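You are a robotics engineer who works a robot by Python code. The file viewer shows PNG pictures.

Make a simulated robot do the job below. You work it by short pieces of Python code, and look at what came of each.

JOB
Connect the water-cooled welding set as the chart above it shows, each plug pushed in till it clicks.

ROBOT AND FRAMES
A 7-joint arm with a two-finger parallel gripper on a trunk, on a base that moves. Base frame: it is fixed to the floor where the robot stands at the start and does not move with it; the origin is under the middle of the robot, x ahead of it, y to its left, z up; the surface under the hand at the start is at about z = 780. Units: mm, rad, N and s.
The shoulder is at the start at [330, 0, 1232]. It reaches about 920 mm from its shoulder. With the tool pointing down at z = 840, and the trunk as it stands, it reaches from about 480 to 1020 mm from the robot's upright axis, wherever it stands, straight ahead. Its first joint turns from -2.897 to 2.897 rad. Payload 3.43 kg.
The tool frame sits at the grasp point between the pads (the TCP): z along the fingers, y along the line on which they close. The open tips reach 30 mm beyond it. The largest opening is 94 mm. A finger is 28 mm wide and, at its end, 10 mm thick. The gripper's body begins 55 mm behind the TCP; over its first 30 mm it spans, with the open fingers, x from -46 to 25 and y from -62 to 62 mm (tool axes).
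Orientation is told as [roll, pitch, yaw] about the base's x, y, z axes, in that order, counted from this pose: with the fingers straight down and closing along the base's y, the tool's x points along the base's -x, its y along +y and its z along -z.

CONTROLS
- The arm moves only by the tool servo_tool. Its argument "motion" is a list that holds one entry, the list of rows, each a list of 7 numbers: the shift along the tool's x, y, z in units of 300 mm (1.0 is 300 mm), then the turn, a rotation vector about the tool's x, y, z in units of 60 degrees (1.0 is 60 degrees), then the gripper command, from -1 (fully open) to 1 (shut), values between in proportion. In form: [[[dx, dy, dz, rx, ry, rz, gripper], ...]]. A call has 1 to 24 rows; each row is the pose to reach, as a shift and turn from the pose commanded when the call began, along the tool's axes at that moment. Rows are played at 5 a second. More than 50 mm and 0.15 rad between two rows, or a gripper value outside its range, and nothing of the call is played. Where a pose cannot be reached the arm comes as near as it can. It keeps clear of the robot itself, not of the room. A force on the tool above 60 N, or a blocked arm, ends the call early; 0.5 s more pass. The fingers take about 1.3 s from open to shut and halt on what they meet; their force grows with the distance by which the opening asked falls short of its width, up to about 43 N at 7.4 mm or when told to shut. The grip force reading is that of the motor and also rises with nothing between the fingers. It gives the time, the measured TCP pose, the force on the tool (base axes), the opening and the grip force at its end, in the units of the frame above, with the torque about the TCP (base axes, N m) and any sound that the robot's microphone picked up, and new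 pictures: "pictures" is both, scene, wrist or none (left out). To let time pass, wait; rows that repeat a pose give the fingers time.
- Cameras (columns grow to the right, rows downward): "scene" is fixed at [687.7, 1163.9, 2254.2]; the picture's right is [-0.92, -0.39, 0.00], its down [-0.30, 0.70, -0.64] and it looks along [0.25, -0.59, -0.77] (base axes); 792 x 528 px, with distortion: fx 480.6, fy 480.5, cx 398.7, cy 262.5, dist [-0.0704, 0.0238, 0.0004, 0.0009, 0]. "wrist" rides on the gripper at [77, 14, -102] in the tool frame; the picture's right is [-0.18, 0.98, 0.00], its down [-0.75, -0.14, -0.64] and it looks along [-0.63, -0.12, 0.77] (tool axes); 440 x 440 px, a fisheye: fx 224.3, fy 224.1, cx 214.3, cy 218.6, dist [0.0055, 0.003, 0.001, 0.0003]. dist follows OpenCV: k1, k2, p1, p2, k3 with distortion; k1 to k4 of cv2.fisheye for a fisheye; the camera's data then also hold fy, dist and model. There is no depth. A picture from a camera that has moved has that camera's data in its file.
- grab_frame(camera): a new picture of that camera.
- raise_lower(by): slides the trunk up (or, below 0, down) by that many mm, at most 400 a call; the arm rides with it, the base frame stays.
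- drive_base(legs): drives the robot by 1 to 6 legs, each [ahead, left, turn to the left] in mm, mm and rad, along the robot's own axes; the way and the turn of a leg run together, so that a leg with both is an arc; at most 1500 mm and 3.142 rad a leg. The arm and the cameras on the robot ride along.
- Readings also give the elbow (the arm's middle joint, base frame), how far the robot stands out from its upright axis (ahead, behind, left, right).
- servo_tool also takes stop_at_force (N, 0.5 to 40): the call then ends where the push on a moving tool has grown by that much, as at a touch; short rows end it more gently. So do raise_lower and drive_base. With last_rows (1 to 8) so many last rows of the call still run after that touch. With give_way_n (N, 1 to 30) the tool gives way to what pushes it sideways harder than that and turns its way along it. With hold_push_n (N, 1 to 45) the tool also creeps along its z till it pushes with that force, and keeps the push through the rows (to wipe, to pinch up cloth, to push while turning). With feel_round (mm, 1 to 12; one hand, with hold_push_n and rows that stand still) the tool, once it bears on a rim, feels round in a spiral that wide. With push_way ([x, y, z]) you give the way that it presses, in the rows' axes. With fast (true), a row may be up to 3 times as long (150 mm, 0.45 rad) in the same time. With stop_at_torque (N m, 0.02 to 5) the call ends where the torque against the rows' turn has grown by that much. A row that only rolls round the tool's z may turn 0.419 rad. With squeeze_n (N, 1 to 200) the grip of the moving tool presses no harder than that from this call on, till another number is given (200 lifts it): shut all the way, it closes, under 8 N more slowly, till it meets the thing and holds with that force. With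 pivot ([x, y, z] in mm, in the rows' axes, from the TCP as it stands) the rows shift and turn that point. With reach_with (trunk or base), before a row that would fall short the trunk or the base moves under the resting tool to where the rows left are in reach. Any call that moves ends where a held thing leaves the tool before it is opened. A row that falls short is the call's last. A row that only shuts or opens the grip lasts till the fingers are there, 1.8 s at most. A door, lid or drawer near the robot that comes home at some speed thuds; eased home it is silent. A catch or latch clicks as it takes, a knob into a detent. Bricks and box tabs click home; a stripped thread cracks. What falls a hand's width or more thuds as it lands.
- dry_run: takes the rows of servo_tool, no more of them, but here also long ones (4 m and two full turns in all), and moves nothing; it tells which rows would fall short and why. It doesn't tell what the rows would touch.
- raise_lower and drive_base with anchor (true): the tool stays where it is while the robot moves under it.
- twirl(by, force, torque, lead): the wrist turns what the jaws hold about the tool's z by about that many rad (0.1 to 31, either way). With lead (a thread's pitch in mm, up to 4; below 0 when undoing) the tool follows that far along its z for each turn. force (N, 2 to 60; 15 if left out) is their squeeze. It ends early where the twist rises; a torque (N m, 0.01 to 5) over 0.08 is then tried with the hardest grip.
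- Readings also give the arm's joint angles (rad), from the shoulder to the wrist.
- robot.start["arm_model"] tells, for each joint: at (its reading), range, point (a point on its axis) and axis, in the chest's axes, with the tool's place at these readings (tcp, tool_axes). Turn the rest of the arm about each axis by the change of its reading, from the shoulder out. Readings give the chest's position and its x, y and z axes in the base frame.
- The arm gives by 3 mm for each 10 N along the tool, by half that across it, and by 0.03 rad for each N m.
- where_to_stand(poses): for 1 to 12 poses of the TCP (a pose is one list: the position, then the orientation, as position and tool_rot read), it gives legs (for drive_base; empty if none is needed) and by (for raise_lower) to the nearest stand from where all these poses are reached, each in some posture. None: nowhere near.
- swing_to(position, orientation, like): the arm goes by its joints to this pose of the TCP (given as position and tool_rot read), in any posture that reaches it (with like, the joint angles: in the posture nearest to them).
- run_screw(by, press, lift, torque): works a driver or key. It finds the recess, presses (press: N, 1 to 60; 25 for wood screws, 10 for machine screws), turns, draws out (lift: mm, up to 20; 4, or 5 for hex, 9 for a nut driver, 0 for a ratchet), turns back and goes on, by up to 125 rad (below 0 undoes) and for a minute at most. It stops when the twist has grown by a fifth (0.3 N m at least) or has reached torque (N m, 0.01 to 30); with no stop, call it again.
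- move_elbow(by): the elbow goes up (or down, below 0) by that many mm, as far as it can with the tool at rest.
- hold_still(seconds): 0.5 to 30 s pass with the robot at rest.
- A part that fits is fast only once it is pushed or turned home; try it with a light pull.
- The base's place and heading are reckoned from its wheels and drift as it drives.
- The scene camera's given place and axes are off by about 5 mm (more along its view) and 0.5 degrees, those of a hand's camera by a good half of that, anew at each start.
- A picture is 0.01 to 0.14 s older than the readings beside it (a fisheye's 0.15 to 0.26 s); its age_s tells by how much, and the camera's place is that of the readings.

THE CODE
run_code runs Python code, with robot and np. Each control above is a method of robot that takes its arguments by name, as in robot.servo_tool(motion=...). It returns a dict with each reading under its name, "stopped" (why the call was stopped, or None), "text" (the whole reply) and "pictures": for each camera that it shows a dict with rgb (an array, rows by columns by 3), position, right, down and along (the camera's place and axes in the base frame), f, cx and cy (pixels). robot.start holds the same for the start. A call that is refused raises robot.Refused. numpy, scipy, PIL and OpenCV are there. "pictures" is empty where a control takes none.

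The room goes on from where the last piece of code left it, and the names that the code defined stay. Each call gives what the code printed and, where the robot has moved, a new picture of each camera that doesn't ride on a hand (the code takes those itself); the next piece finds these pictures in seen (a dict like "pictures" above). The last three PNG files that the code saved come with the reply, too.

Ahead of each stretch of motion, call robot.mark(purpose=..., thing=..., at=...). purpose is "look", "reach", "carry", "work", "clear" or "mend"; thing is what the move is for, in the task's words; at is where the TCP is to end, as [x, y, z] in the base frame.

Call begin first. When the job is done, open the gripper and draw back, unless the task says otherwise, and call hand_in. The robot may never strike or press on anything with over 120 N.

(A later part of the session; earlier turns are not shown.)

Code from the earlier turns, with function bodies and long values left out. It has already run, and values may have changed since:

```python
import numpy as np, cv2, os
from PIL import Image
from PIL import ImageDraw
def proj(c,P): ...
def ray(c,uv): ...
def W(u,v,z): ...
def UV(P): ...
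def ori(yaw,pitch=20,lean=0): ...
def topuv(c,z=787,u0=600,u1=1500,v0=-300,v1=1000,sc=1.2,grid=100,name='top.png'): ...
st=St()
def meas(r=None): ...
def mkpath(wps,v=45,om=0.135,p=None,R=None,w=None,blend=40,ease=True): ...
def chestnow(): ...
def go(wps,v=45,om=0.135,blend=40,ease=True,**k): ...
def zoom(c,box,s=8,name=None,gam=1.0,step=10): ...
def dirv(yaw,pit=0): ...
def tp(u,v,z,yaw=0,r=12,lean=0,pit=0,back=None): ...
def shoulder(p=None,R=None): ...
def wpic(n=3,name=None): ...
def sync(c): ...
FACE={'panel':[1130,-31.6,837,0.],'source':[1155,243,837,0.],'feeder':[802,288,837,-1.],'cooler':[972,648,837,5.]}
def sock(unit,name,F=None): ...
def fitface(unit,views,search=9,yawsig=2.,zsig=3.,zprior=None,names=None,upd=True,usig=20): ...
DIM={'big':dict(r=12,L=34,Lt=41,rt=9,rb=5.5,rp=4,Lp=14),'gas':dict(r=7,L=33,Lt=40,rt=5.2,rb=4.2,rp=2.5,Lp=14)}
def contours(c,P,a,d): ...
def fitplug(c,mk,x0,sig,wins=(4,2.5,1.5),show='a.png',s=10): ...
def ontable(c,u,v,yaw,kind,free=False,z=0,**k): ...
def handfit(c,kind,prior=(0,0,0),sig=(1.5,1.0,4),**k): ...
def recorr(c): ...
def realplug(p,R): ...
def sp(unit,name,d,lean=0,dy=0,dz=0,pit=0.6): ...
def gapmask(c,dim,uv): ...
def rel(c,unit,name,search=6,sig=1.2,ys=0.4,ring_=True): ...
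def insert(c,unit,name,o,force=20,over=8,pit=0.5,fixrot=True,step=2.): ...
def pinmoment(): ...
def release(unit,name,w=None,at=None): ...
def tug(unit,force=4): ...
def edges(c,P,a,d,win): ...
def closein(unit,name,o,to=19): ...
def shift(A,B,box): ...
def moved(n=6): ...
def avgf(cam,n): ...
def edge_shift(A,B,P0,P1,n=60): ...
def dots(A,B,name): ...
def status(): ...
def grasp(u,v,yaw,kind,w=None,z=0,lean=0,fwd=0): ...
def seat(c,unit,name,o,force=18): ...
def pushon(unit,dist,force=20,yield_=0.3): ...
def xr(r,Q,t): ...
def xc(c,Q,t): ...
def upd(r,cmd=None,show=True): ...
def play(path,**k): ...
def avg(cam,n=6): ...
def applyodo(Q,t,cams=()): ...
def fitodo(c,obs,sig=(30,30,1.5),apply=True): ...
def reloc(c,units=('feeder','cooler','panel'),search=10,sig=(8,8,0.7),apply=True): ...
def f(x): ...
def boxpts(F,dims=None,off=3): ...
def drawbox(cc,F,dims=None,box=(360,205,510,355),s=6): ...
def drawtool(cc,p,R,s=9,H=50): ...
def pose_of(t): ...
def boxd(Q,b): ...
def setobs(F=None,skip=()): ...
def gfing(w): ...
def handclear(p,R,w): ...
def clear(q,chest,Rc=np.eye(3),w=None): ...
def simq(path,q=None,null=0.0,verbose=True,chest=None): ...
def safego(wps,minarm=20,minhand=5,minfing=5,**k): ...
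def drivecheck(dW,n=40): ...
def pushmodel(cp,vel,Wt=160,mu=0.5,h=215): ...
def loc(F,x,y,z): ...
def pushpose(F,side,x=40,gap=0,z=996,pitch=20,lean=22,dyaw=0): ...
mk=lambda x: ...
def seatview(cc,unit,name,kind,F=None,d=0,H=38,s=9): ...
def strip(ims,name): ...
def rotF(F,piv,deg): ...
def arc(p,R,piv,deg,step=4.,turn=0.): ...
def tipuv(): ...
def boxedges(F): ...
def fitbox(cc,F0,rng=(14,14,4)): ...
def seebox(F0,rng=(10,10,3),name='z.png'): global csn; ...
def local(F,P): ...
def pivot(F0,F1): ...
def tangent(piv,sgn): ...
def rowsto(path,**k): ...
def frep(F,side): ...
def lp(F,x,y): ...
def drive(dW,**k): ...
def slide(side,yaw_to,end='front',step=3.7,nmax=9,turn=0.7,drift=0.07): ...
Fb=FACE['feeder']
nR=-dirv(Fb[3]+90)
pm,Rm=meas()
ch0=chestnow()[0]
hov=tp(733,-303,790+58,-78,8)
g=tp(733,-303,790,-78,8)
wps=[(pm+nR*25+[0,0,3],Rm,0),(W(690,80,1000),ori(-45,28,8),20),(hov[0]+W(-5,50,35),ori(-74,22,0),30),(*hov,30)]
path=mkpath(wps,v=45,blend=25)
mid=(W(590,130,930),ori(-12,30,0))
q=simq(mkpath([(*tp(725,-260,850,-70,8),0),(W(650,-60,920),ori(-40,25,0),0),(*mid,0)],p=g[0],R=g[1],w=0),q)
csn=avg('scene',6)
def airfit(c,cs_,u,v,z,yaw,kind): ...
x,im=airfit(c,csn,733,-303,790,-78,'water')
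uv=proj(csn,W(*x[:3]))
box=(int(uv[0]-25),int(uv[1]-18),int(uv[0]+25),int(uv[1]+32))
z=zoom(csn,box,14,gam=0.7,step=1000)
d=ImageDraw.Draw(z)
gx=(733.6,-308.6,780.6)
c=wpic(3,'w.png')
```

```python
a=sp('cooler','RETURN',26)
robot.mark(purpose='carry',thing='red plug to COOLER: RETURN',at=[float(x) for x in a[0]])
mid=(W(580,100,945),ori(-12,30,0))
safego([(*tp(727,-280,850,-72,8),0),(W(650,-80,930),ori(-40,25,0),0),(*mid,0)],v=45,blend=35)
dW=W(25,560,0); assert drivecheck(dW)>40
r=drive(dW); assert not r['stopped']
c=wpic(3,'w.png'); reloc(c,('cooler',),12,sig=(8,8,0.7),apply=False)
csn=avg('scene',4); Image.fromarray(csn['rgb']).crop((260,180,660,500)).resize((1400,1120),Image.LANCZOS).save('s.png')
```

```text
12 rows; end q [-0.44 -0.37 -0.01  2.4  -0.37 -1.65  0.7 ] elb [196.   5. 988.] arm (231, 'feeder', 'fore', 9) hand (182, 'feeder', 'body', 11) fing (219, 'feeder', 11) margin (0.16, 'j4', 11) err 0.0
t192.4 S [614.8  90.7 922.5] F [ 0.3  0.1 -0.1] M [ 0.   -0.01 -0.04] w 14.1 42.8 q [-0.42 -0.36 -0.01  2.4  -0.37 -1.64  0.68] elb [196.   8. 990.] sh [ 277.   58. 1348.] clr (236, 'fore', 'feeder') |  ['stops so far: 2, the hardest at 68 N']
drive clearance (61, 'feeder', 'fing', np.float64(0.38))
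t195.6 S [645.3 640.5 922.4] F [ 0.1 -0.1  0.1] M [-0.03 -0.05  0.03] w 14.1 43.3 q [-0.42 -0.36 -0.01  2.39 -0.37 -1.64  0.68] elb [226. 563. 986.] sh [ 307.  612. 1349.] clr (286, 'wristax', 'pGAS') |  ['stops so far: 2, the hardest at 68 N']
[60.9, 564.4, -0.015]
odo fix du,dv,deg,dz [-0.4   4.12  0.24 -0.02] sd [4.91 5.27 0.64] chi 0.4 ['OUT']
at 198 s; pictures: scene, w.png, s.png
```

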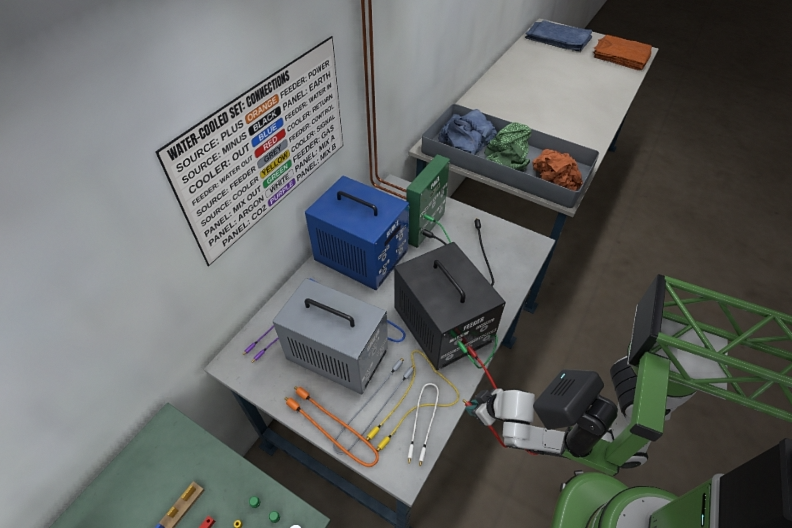

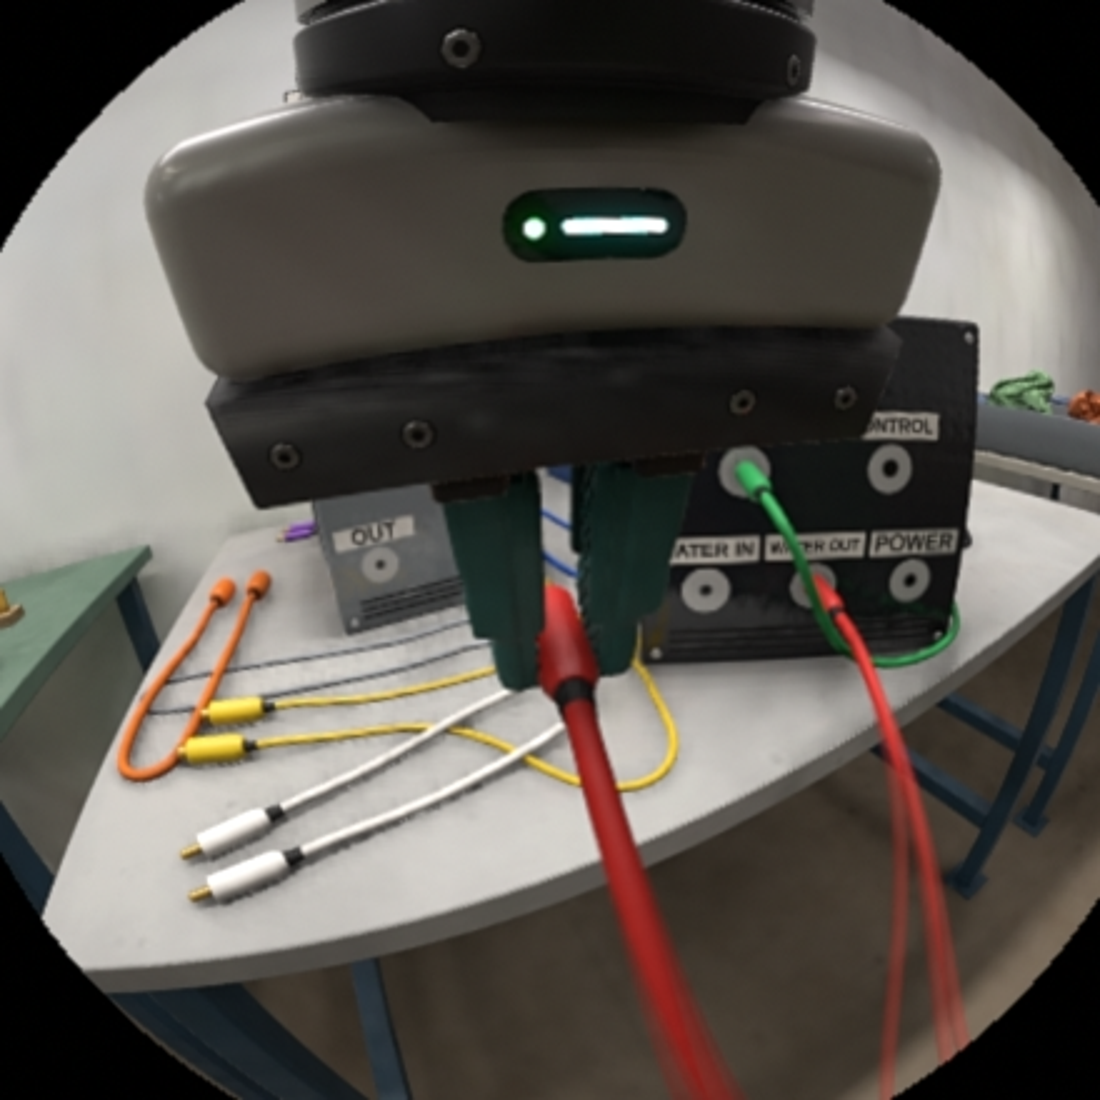

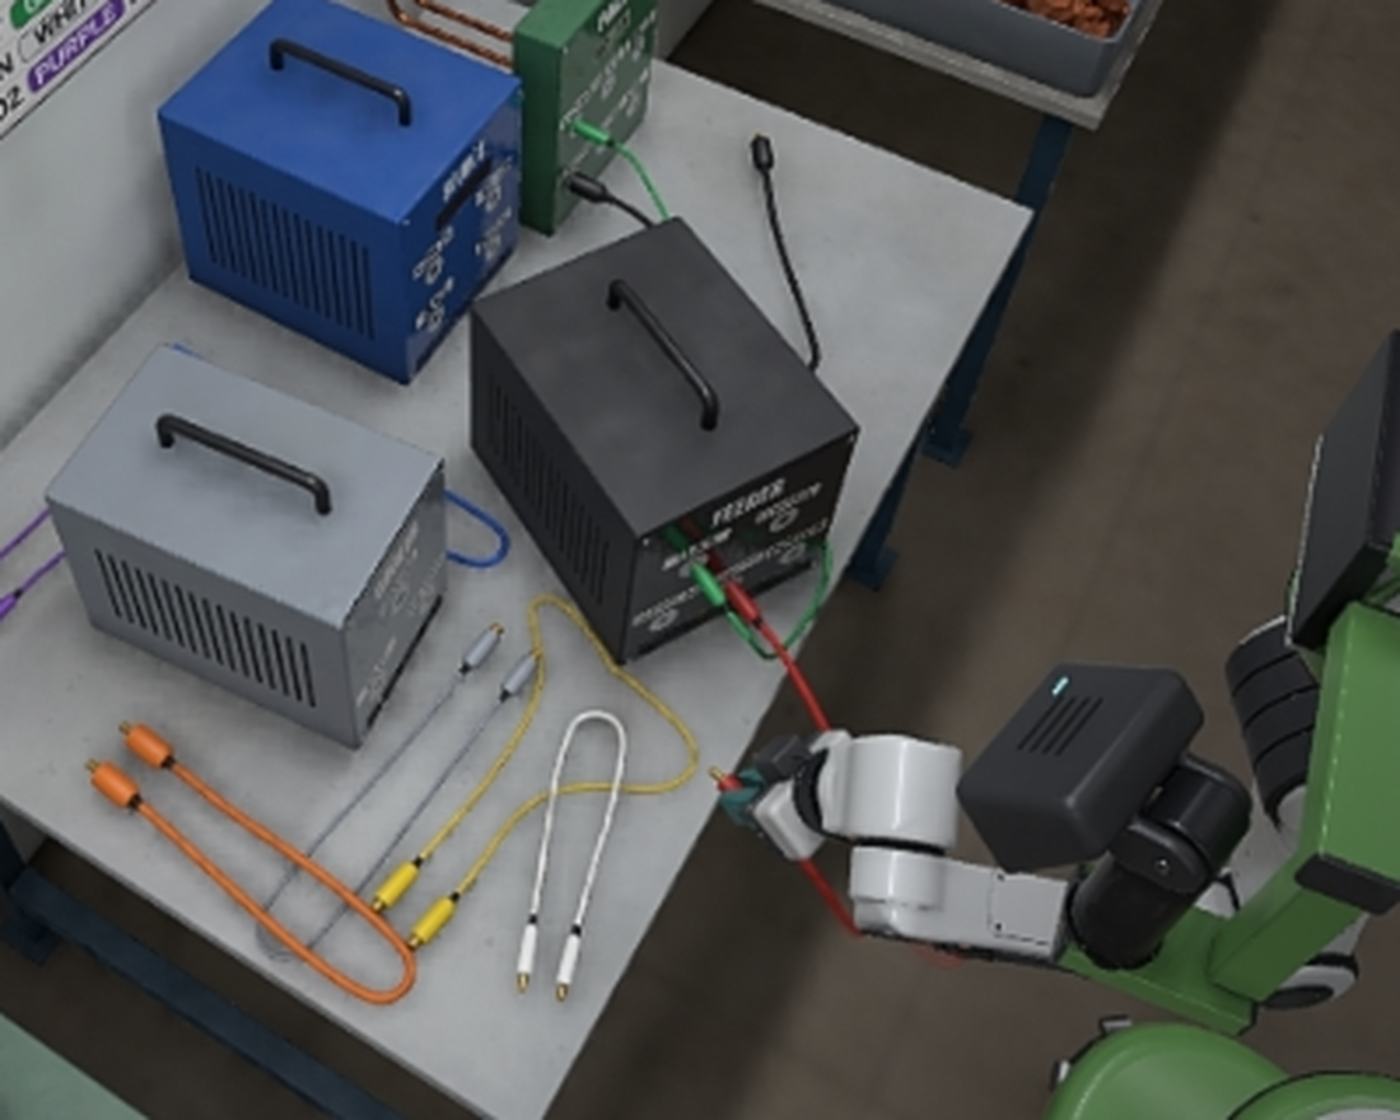

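```python
fitface('feeder',[c],search=10,zprior=840,zsig=0.5,names=['WATER IN','POWER','CONTROL'],upd=False)
a=sp('cooler','RETURN',28)
safego([(W(760,640,915),ori(0,24,0),0),(a[0]+W(-35,6,10),a[1],0),(*a,0),(*a,0)],v=42,blend=30)
c=wpic(3,'w.png'); reloc(c,('cooler',),10,sig=(6,6,0.5)); st.hx,_=handfit(c,'water',prior=st.hx[:3],sig=(1,0.6,4),show=None); o,F=rel(c,'cooler','RETURN',sig=2)
```

```text
feeder [739.3 423.  839.9 -29. ] sd [1.3 1.3 0.5 0.5] chi 0.3 [(0, 'WATER IN'), (0, 'POWER'), (0, 'CONTROL')]
9 rows; end q [-0.11  0.48  0.28  1.28 -0.08 -1.35 -0.13] elb [ 508.  651. 1038.] arm (21, 'feeder', 'wristax', 7) hand (5, 'feeder', 'body', 6) fing (34, 'cooler', 8) margin (0.22, 'j4', 0) err 0.0
t200.9 S [946.8 588.7 840.7] F [-0.4  0.1 -0.8] M [-0.05 -0.01 -0.01] w 14.1 43.1 q [-0.08  0.48  0.24  1.28 -0.06 -1.35 -0.12] elb [ 505.  647. 1035.] sh [ 306.  611. 1348.] clr (20, 'wristax', 'feeder') |  ['stops so far: 2, the hardest at 68 N']
odo fix du,dv,deg,dz [2.28 6.36 0.06 0.24] sd [2.32 1.98 0.5 ] chi 1.4 ['OUT']
in hand: along,up,tilt,left,yaw [ 1.3 -0.9  0.2 -0.1 -0. ] rms 0.47
rel: shoulder before, tip left, tip up [23.3  5.6 -1. ] yaw,pitch [0.1 1. ] face [969.3 642.6 839.4   5.5] ['OUT'] 6 edge pts, chi 3.1
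at 201 s; pictures: scene, w.png, a.png
```

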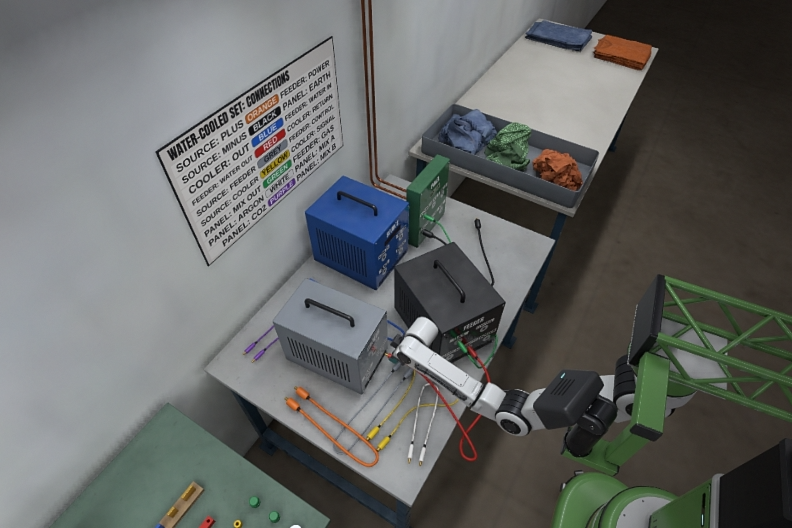

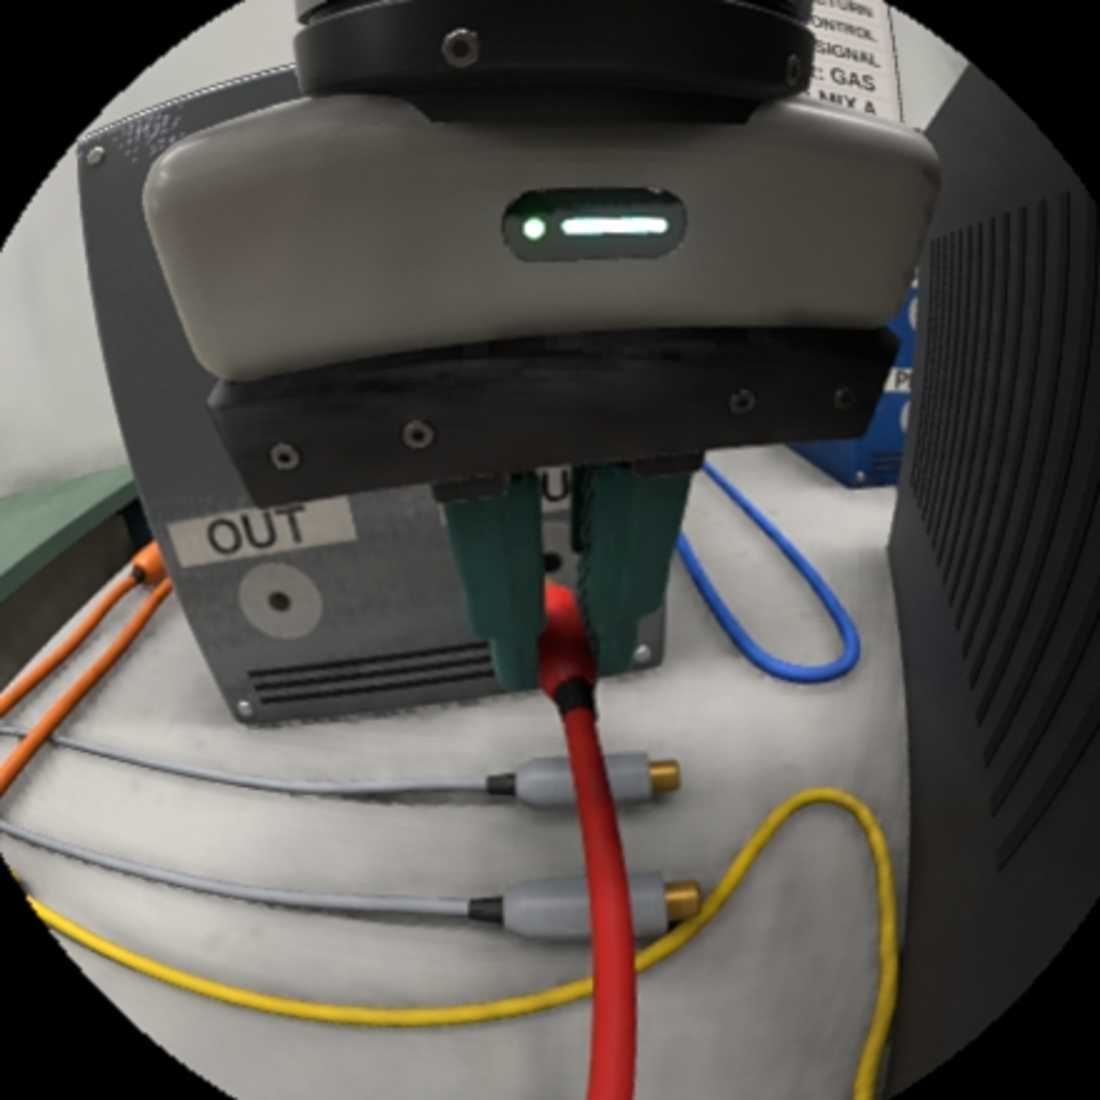

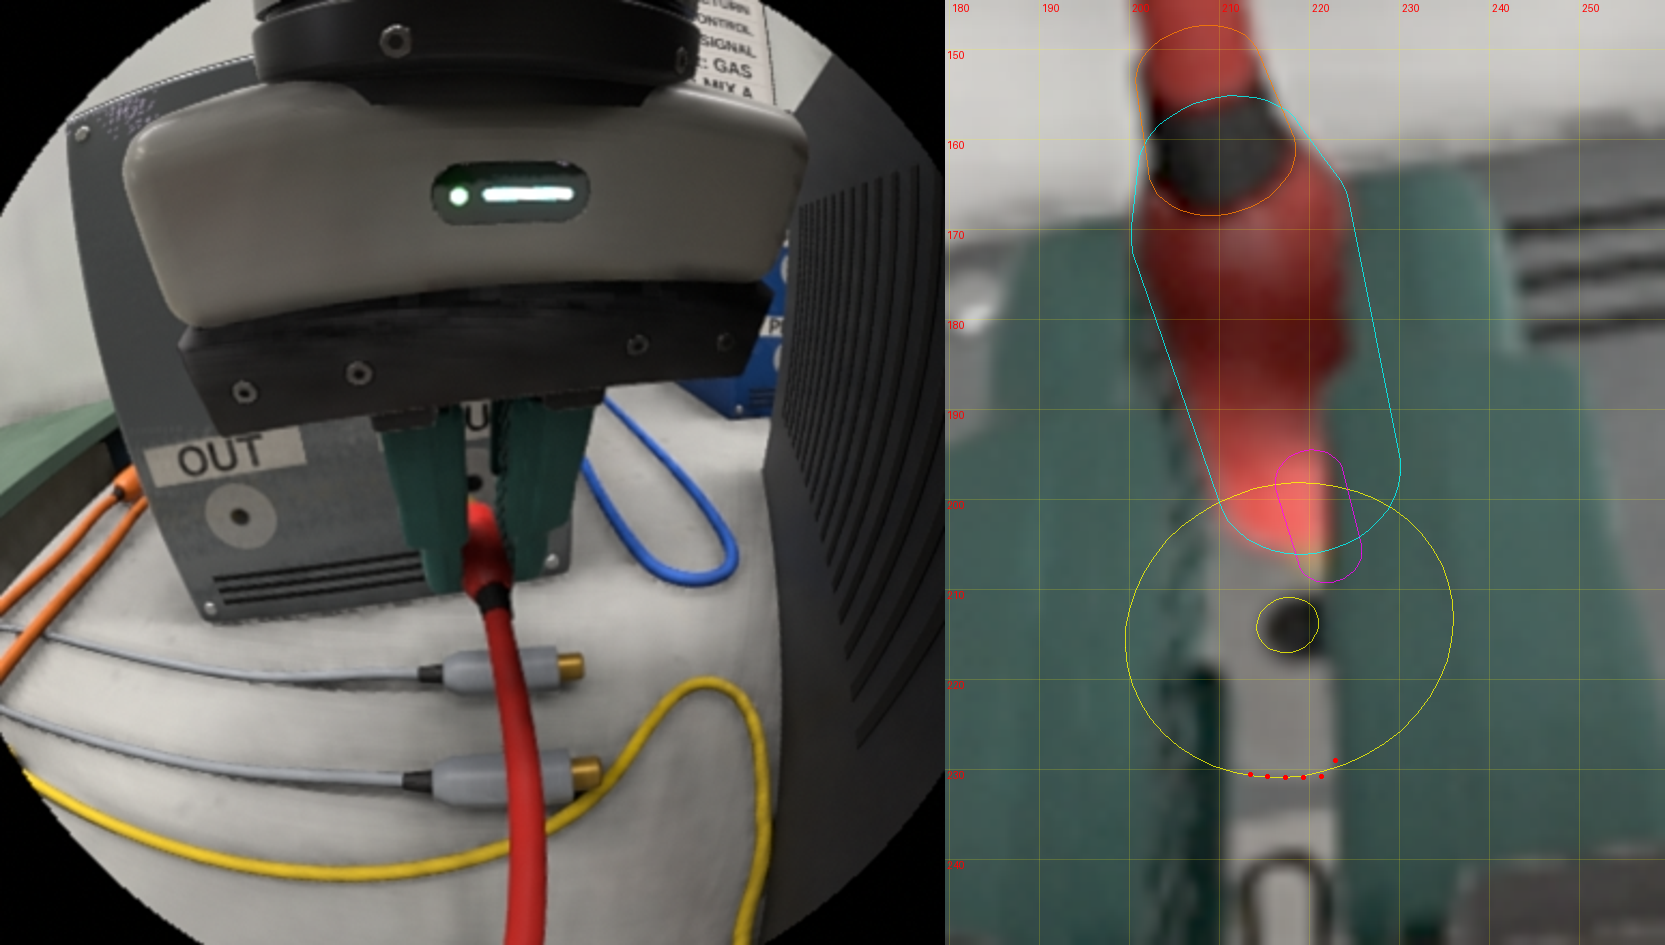

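```python
cgrey=c
def rel2(c,unit,name,uv,**k):
    "as rel, with the target hole's own pixel"
    o,F=rel(c,unit,name,**k); P=W(*sock(unit,name,F)); a=dirv(F[3]); rr=ray(c,np.array([uv],float))[0]; X=c['position']+rr*((P-c['position'])@a)/(rr@a); e=X-P
    o=o-np.array([0,e@dirv(F[3]+90),e[2]]); print('with the hole itself',o.round(1)); return o,F
o,F=rel2(c,'cooler','RETURN',(218.5,214.1),sig=2)
o[2]-=0.5
ok=seat(c,'cooler','RETURN',o); print(ok)
```

```text
rel: shoulder before, tip left, tip up [23.3  5.6 -1. ] yaw,pitch [0.1 1. ] face [969.3 642.6 839.4   5.5] ['OUT'] 6 edge pts, chi 3.1
with the hole itself [23.3  4.8 -1.3]
t204.1 S [975.4 594.4 842. ] F [-10.3  -2.4   2.5] M [-0.1   0.12 -0.09] w 14.1 42.7 q [-0.05  0.58  0.22  1.13 -0.08 -1.32 -0.12] elb [ 542.  649. 1058.] sh [ 308.  616. 1348.] clr (41, 'wristax', 'feeder') |  ['heard: snap', 'stops so far: 2, the hardest at 68 N']
SNAP
t205.0 S [975.4 594.5 841.9] F [ 4.7 -1.5 -1.5] M [-0.08 -0.07 -0.12] w 14.1 43.1 q [-0.05  0.57  0.22  1.14 -0.08 -1.31 -0.12] elb [ 538.  651. 1055.] sh [ 309.  616. 1348.] clr (40, 'wristax', 'feeder') |  ['mean force: [3.03, -3.17, -1.35]', 'stops so far: 2, the hardest at 68 N']
   pull 3.2 N, hand moved 0.3
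True
at 205 s; pictures: scene, a.png
```

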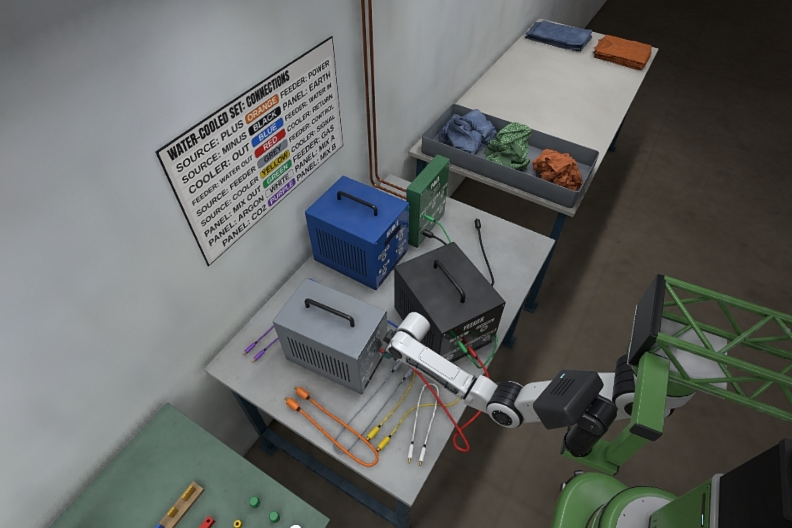

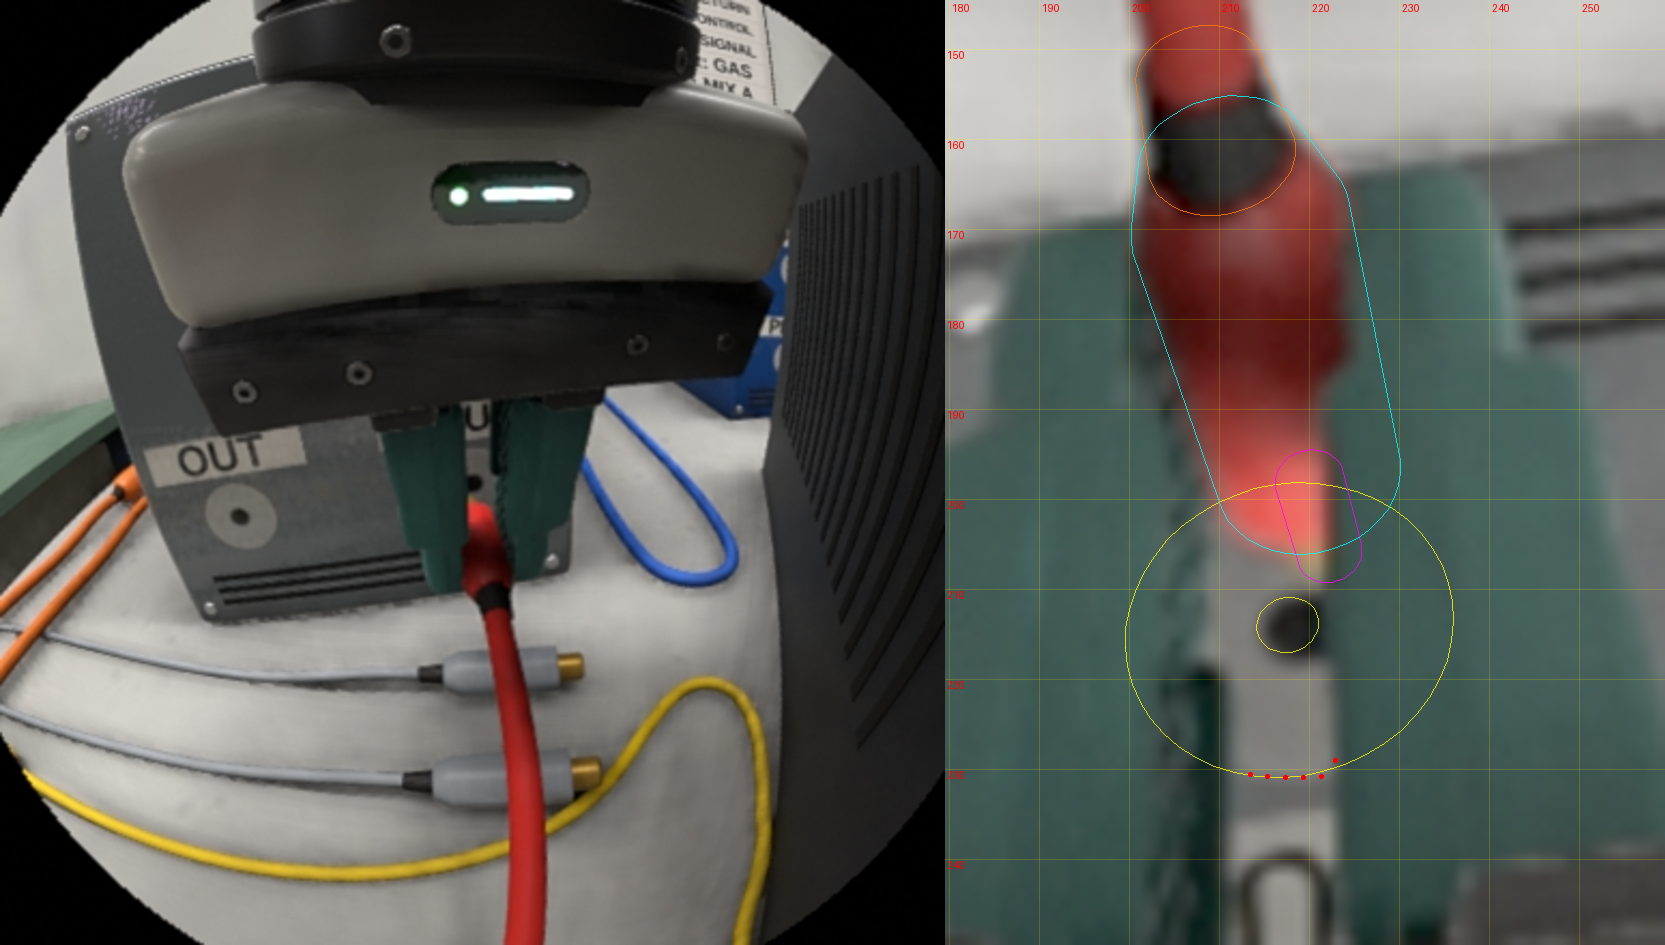

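```python
release('cooler','RETURN',w=28); st.hx=np.zeros(5); st.held=0; setobs()
Fb=FACE['feeder']; B=boxpts(Fb); ac=dirv(FACE['cooler'][3])
pa,Ra=pushpose(Fb,1,x=48,gap=7,z=990,pitch=32,lean=20); pb,_=pushpose(Fb,1,x=60,gap=35,z=990,pitch=32,lean=20)
wps=[(st.p+[0,0,45]-ac*10,st.R,28),(W(885,590,985),ori(-12,27,-10),8),(pb,Ra,0),(pa,Ra,0)]
path=mkpath(wps,v=38,blend=15); q=simq(path)
FC=rotF(Fb,B['RR'],29); setobs(FC); simq(arc(pa,Ra,B['RR'],31,15,turn=0.7)[-3:],simq(arc(pa,Ra,B['RR'],31,15,turn=0.7),q,verbose=False)); setobs()
x,im=ontable(cgrey,922,568,-90,'sig',free=True,show=None); x2,im2=ontable(cgrey,878,570,-90,'sig',free=True,show=None); strip([im,im2],'a.png')
```

```text
t207.0 S [976.3 594.  842.3] F [0.3 0.5 0. ] M [-0.02 -0.01 -0.02] w 28.0 0.1 q [-0.05  0.57  0.22  1.14 -0.07 -1.31 -0.12] elb [ 537.  651. 1060.] sh [ 308.  617. 1348.] clr (39, 'wristax', 'feeder') |  ['mean force: [-0.12, -0.05, -0.44]', 'stops so far: 2, the hardest at 68 N']
9 rows; end q [-0.19  0.4   0.19  1.67 -0.66 -1.72  0.32] elb [ 481.  667. 1022.] arm (48, 'feeder', 'wristax', 0) hand (11, 'cooler', 'body', 0) fing (6, 'feeder', 8) margin (0.29, 'j6', 8) err 0.0
3 rows; end q [-0.05 -0.07  0.33  2.35 -0.26 -1.69 -0.23] elb [320. 606. 976.] arm (152, 'feeder', 'wristax', 2) hand (21, 'feeder', 'body', 2) fing (-1, 'feeder', 2) margin (0.21, 'j4', 2) err 0.0
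on table [921.9 569.3 -90.9   7.5  43.7  10.5   2.3   3.7] rms 0.72
on table [875.5 570.3 -90.2   8.7  42.6  12.    2.6   4.3] rms 0.6
at 207 s; pictures: scene, a.png
```

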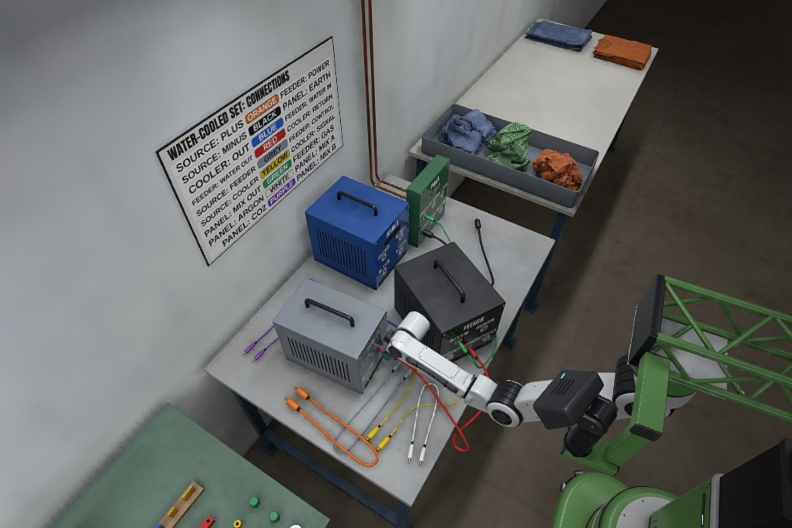

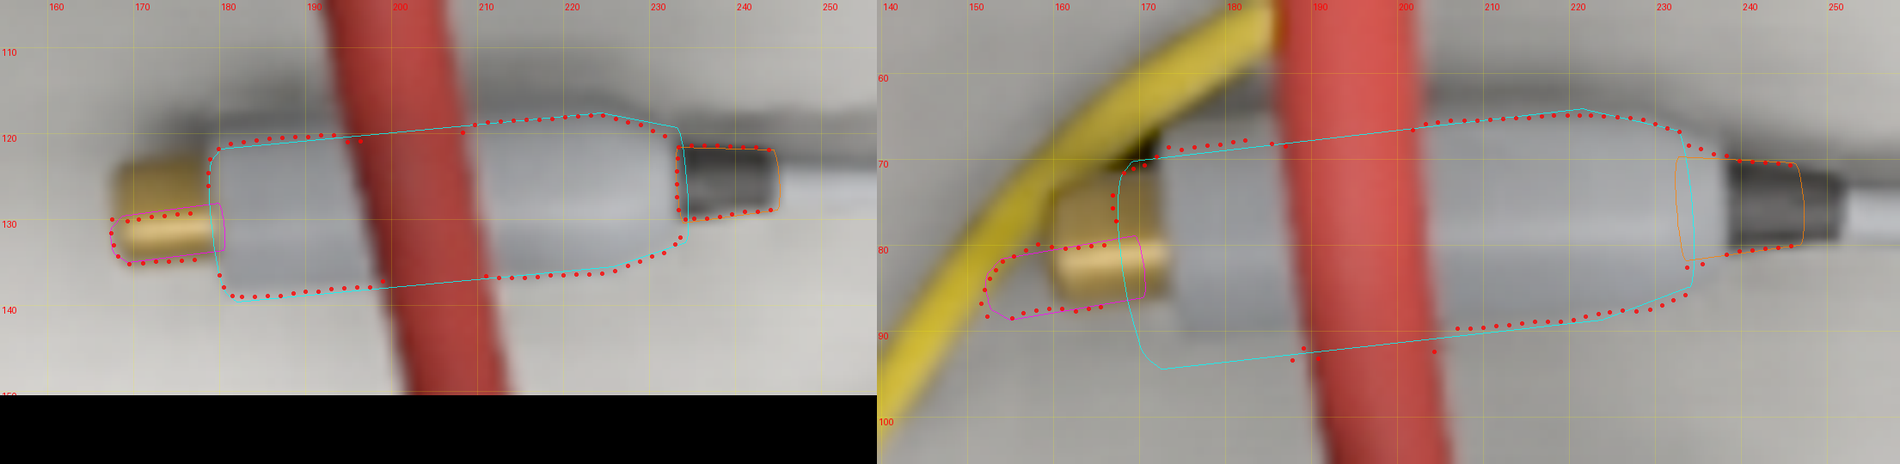

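```python
DIM['sig']=dict(r=9,L=34.7,Lt=41.7,rt=6.75,rb=4.3,rp=5,Lp=10)
robot.mark(purpose='reach',thing='feeder, left wall',at=[float(x) for x in pa])
safego(wps,v=38,blend=15,minfing=2); print(local(Fb,tipuv()))
robot.mark(purpose='work',thing="slide the feeder away from the source's sockets",at=[float(x) for x in arc(st.p,st.R,B['RR'],29,50)[-1][0]])
slide(1,0,nmax=1)
c=wpic(3,'w.png')
```

```text
9 rows; end q [-0.19  0.4   0.19  1.67 -0.66 -1.72  0.32] elb [ 481.  667. 1022.] arm (48, 'feeder', 'wristax', 0) hand (11, 'cooler', 'body', 0) fing (6, 'feeder', 8) margin (0.29, 'j6', 8) err 0.0
t209.3 S [864.9 519.3 992.8] F [ 0.  -0.2 -0.1] M [ 0.   -0.01 -0.01] w 0.2 30.9 q [-0.18  0.39  0.18  1.7  -0.66 -1.72  0.31] elb [ 476.  663. 1020.] sh [ 308.  617. 1348.] clr (148, 'wristax', 'feeder') |  ['stops so far: 2, the hardest at 68 N']
[ 45.44339896 137.11134814]
preload [20.3  7.7  7.8] None
feeder [692.1 380.9 840.  -15.1] {'FL': [726.0, 496.0], 'FR': [664.0, 264.0], 'RR': [953.0, 186.0], 'RL': [1016.0, 418.0], 'C': [840.0, 341.0]}
  t 215.6 n,t,up [37.7 19.4  4.8] |F| 42.7 tip [ 39. 131.] 993.0 q [-0.14  0.13  0.22  2.12 -0.46 -1.72  0.06] None
at 216 s; pictures: scene, z.png, w.png
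```

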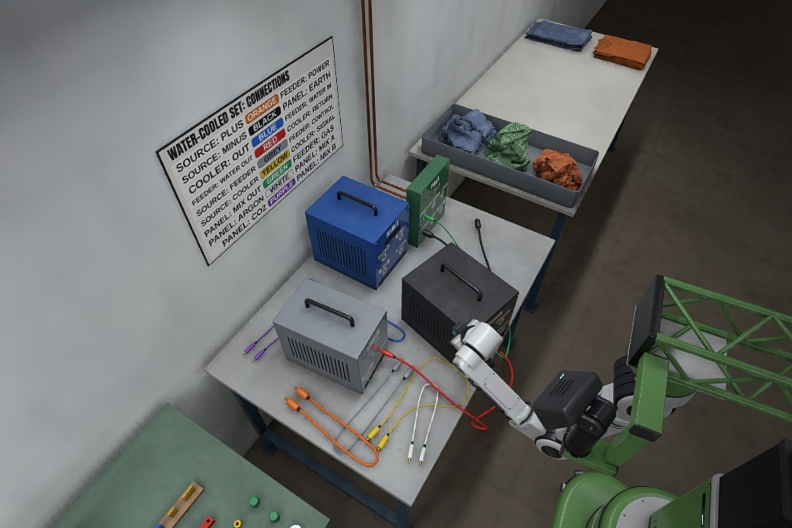

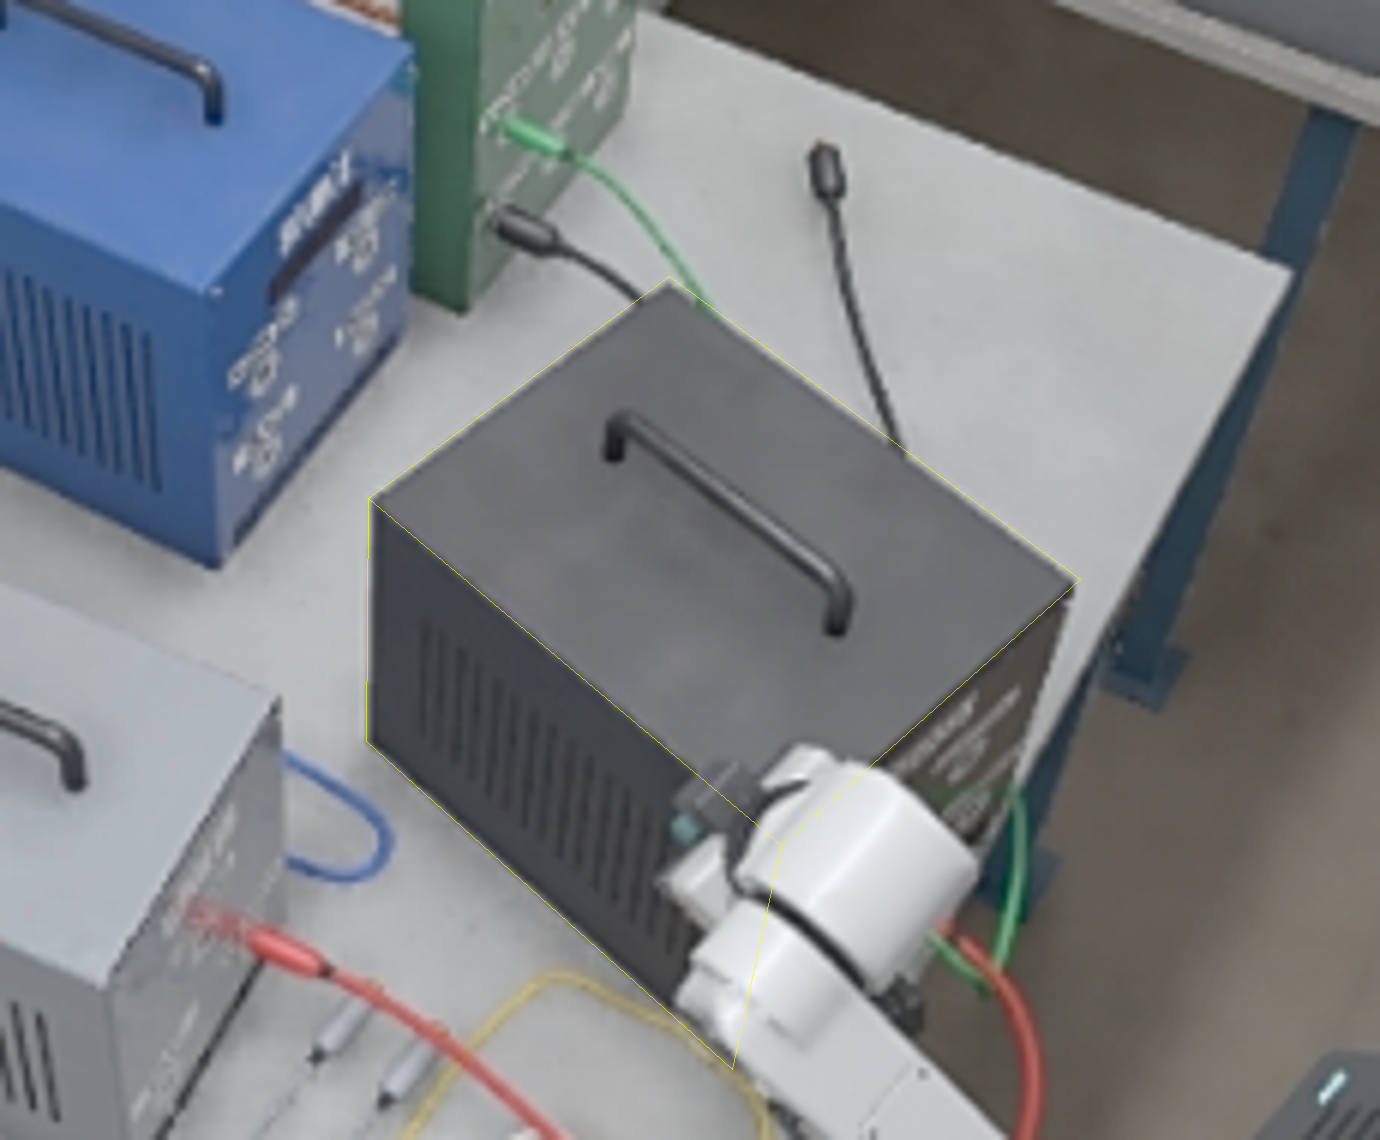

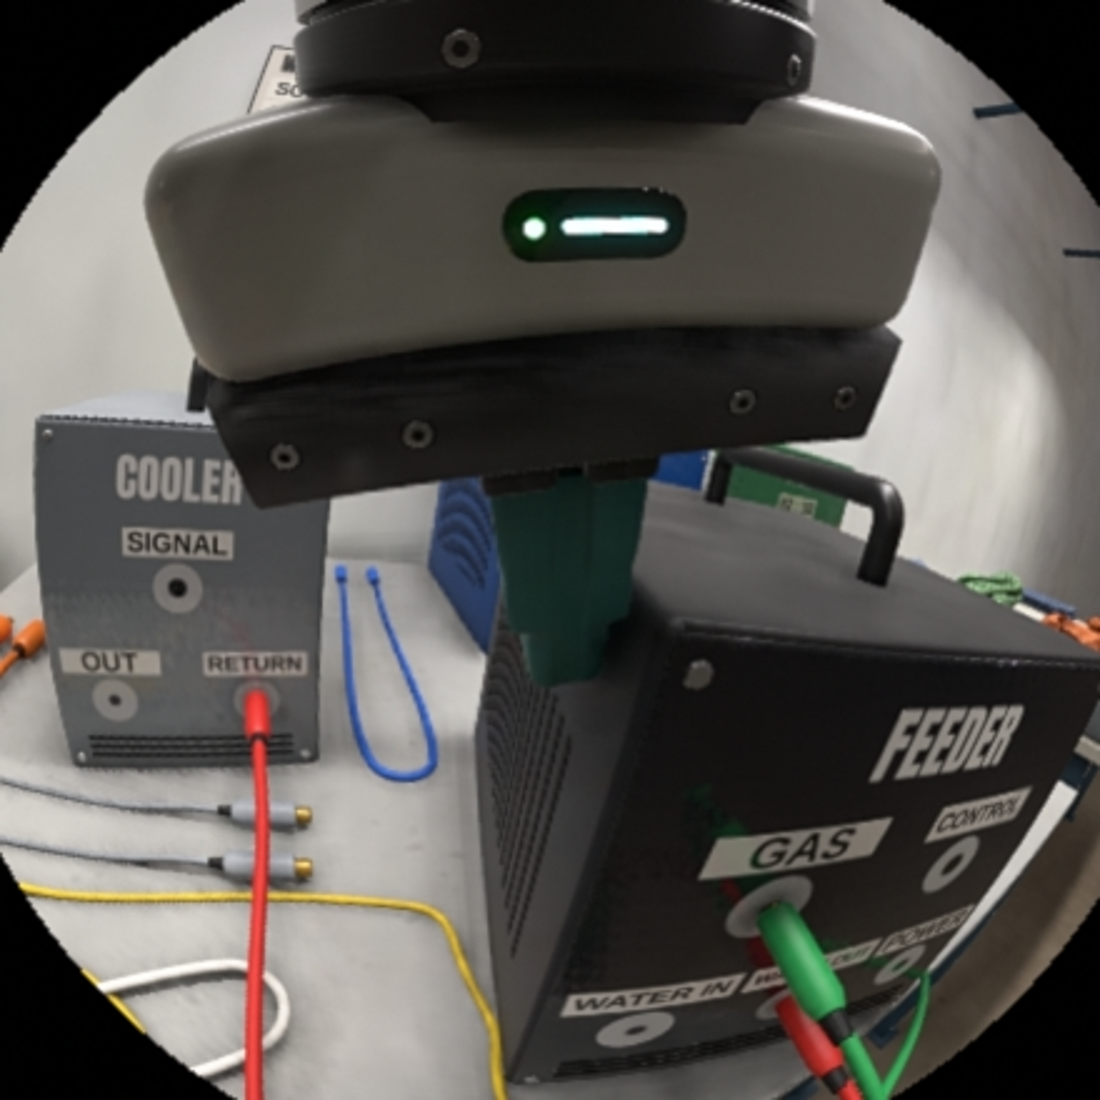

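```python
slide(1,0.5,nmax=2,step=4.0)
c=wpic(3,'w.png'); topuv(csn,787,500,1250,-330,1000,1.2,100,'top.png');
```

```text
feeder [666.5 346.8 840.   -6.8] {'FL': [684.0, 466.0], 'FR': [655.0, 227.0], 'RR': [953.0, 192.0], 'RL': [982.0, 430.0], 'C': [818.0, 329.0]}
  t 219.0 n,t,up [ 3.   1.6 -1.6] |F| 3.8 tip [ 41. 129.] 994.0 q [-0.1   0.02  0.25  2.27 -0.34 -1.72 -0.07] stopped in row 13: the force on the tool changed by as much as was asked; the commanded pose now lies on the row's line, as far along as the tool got
at 219 s; pictures: scene, z.png, w.png, top.png
```

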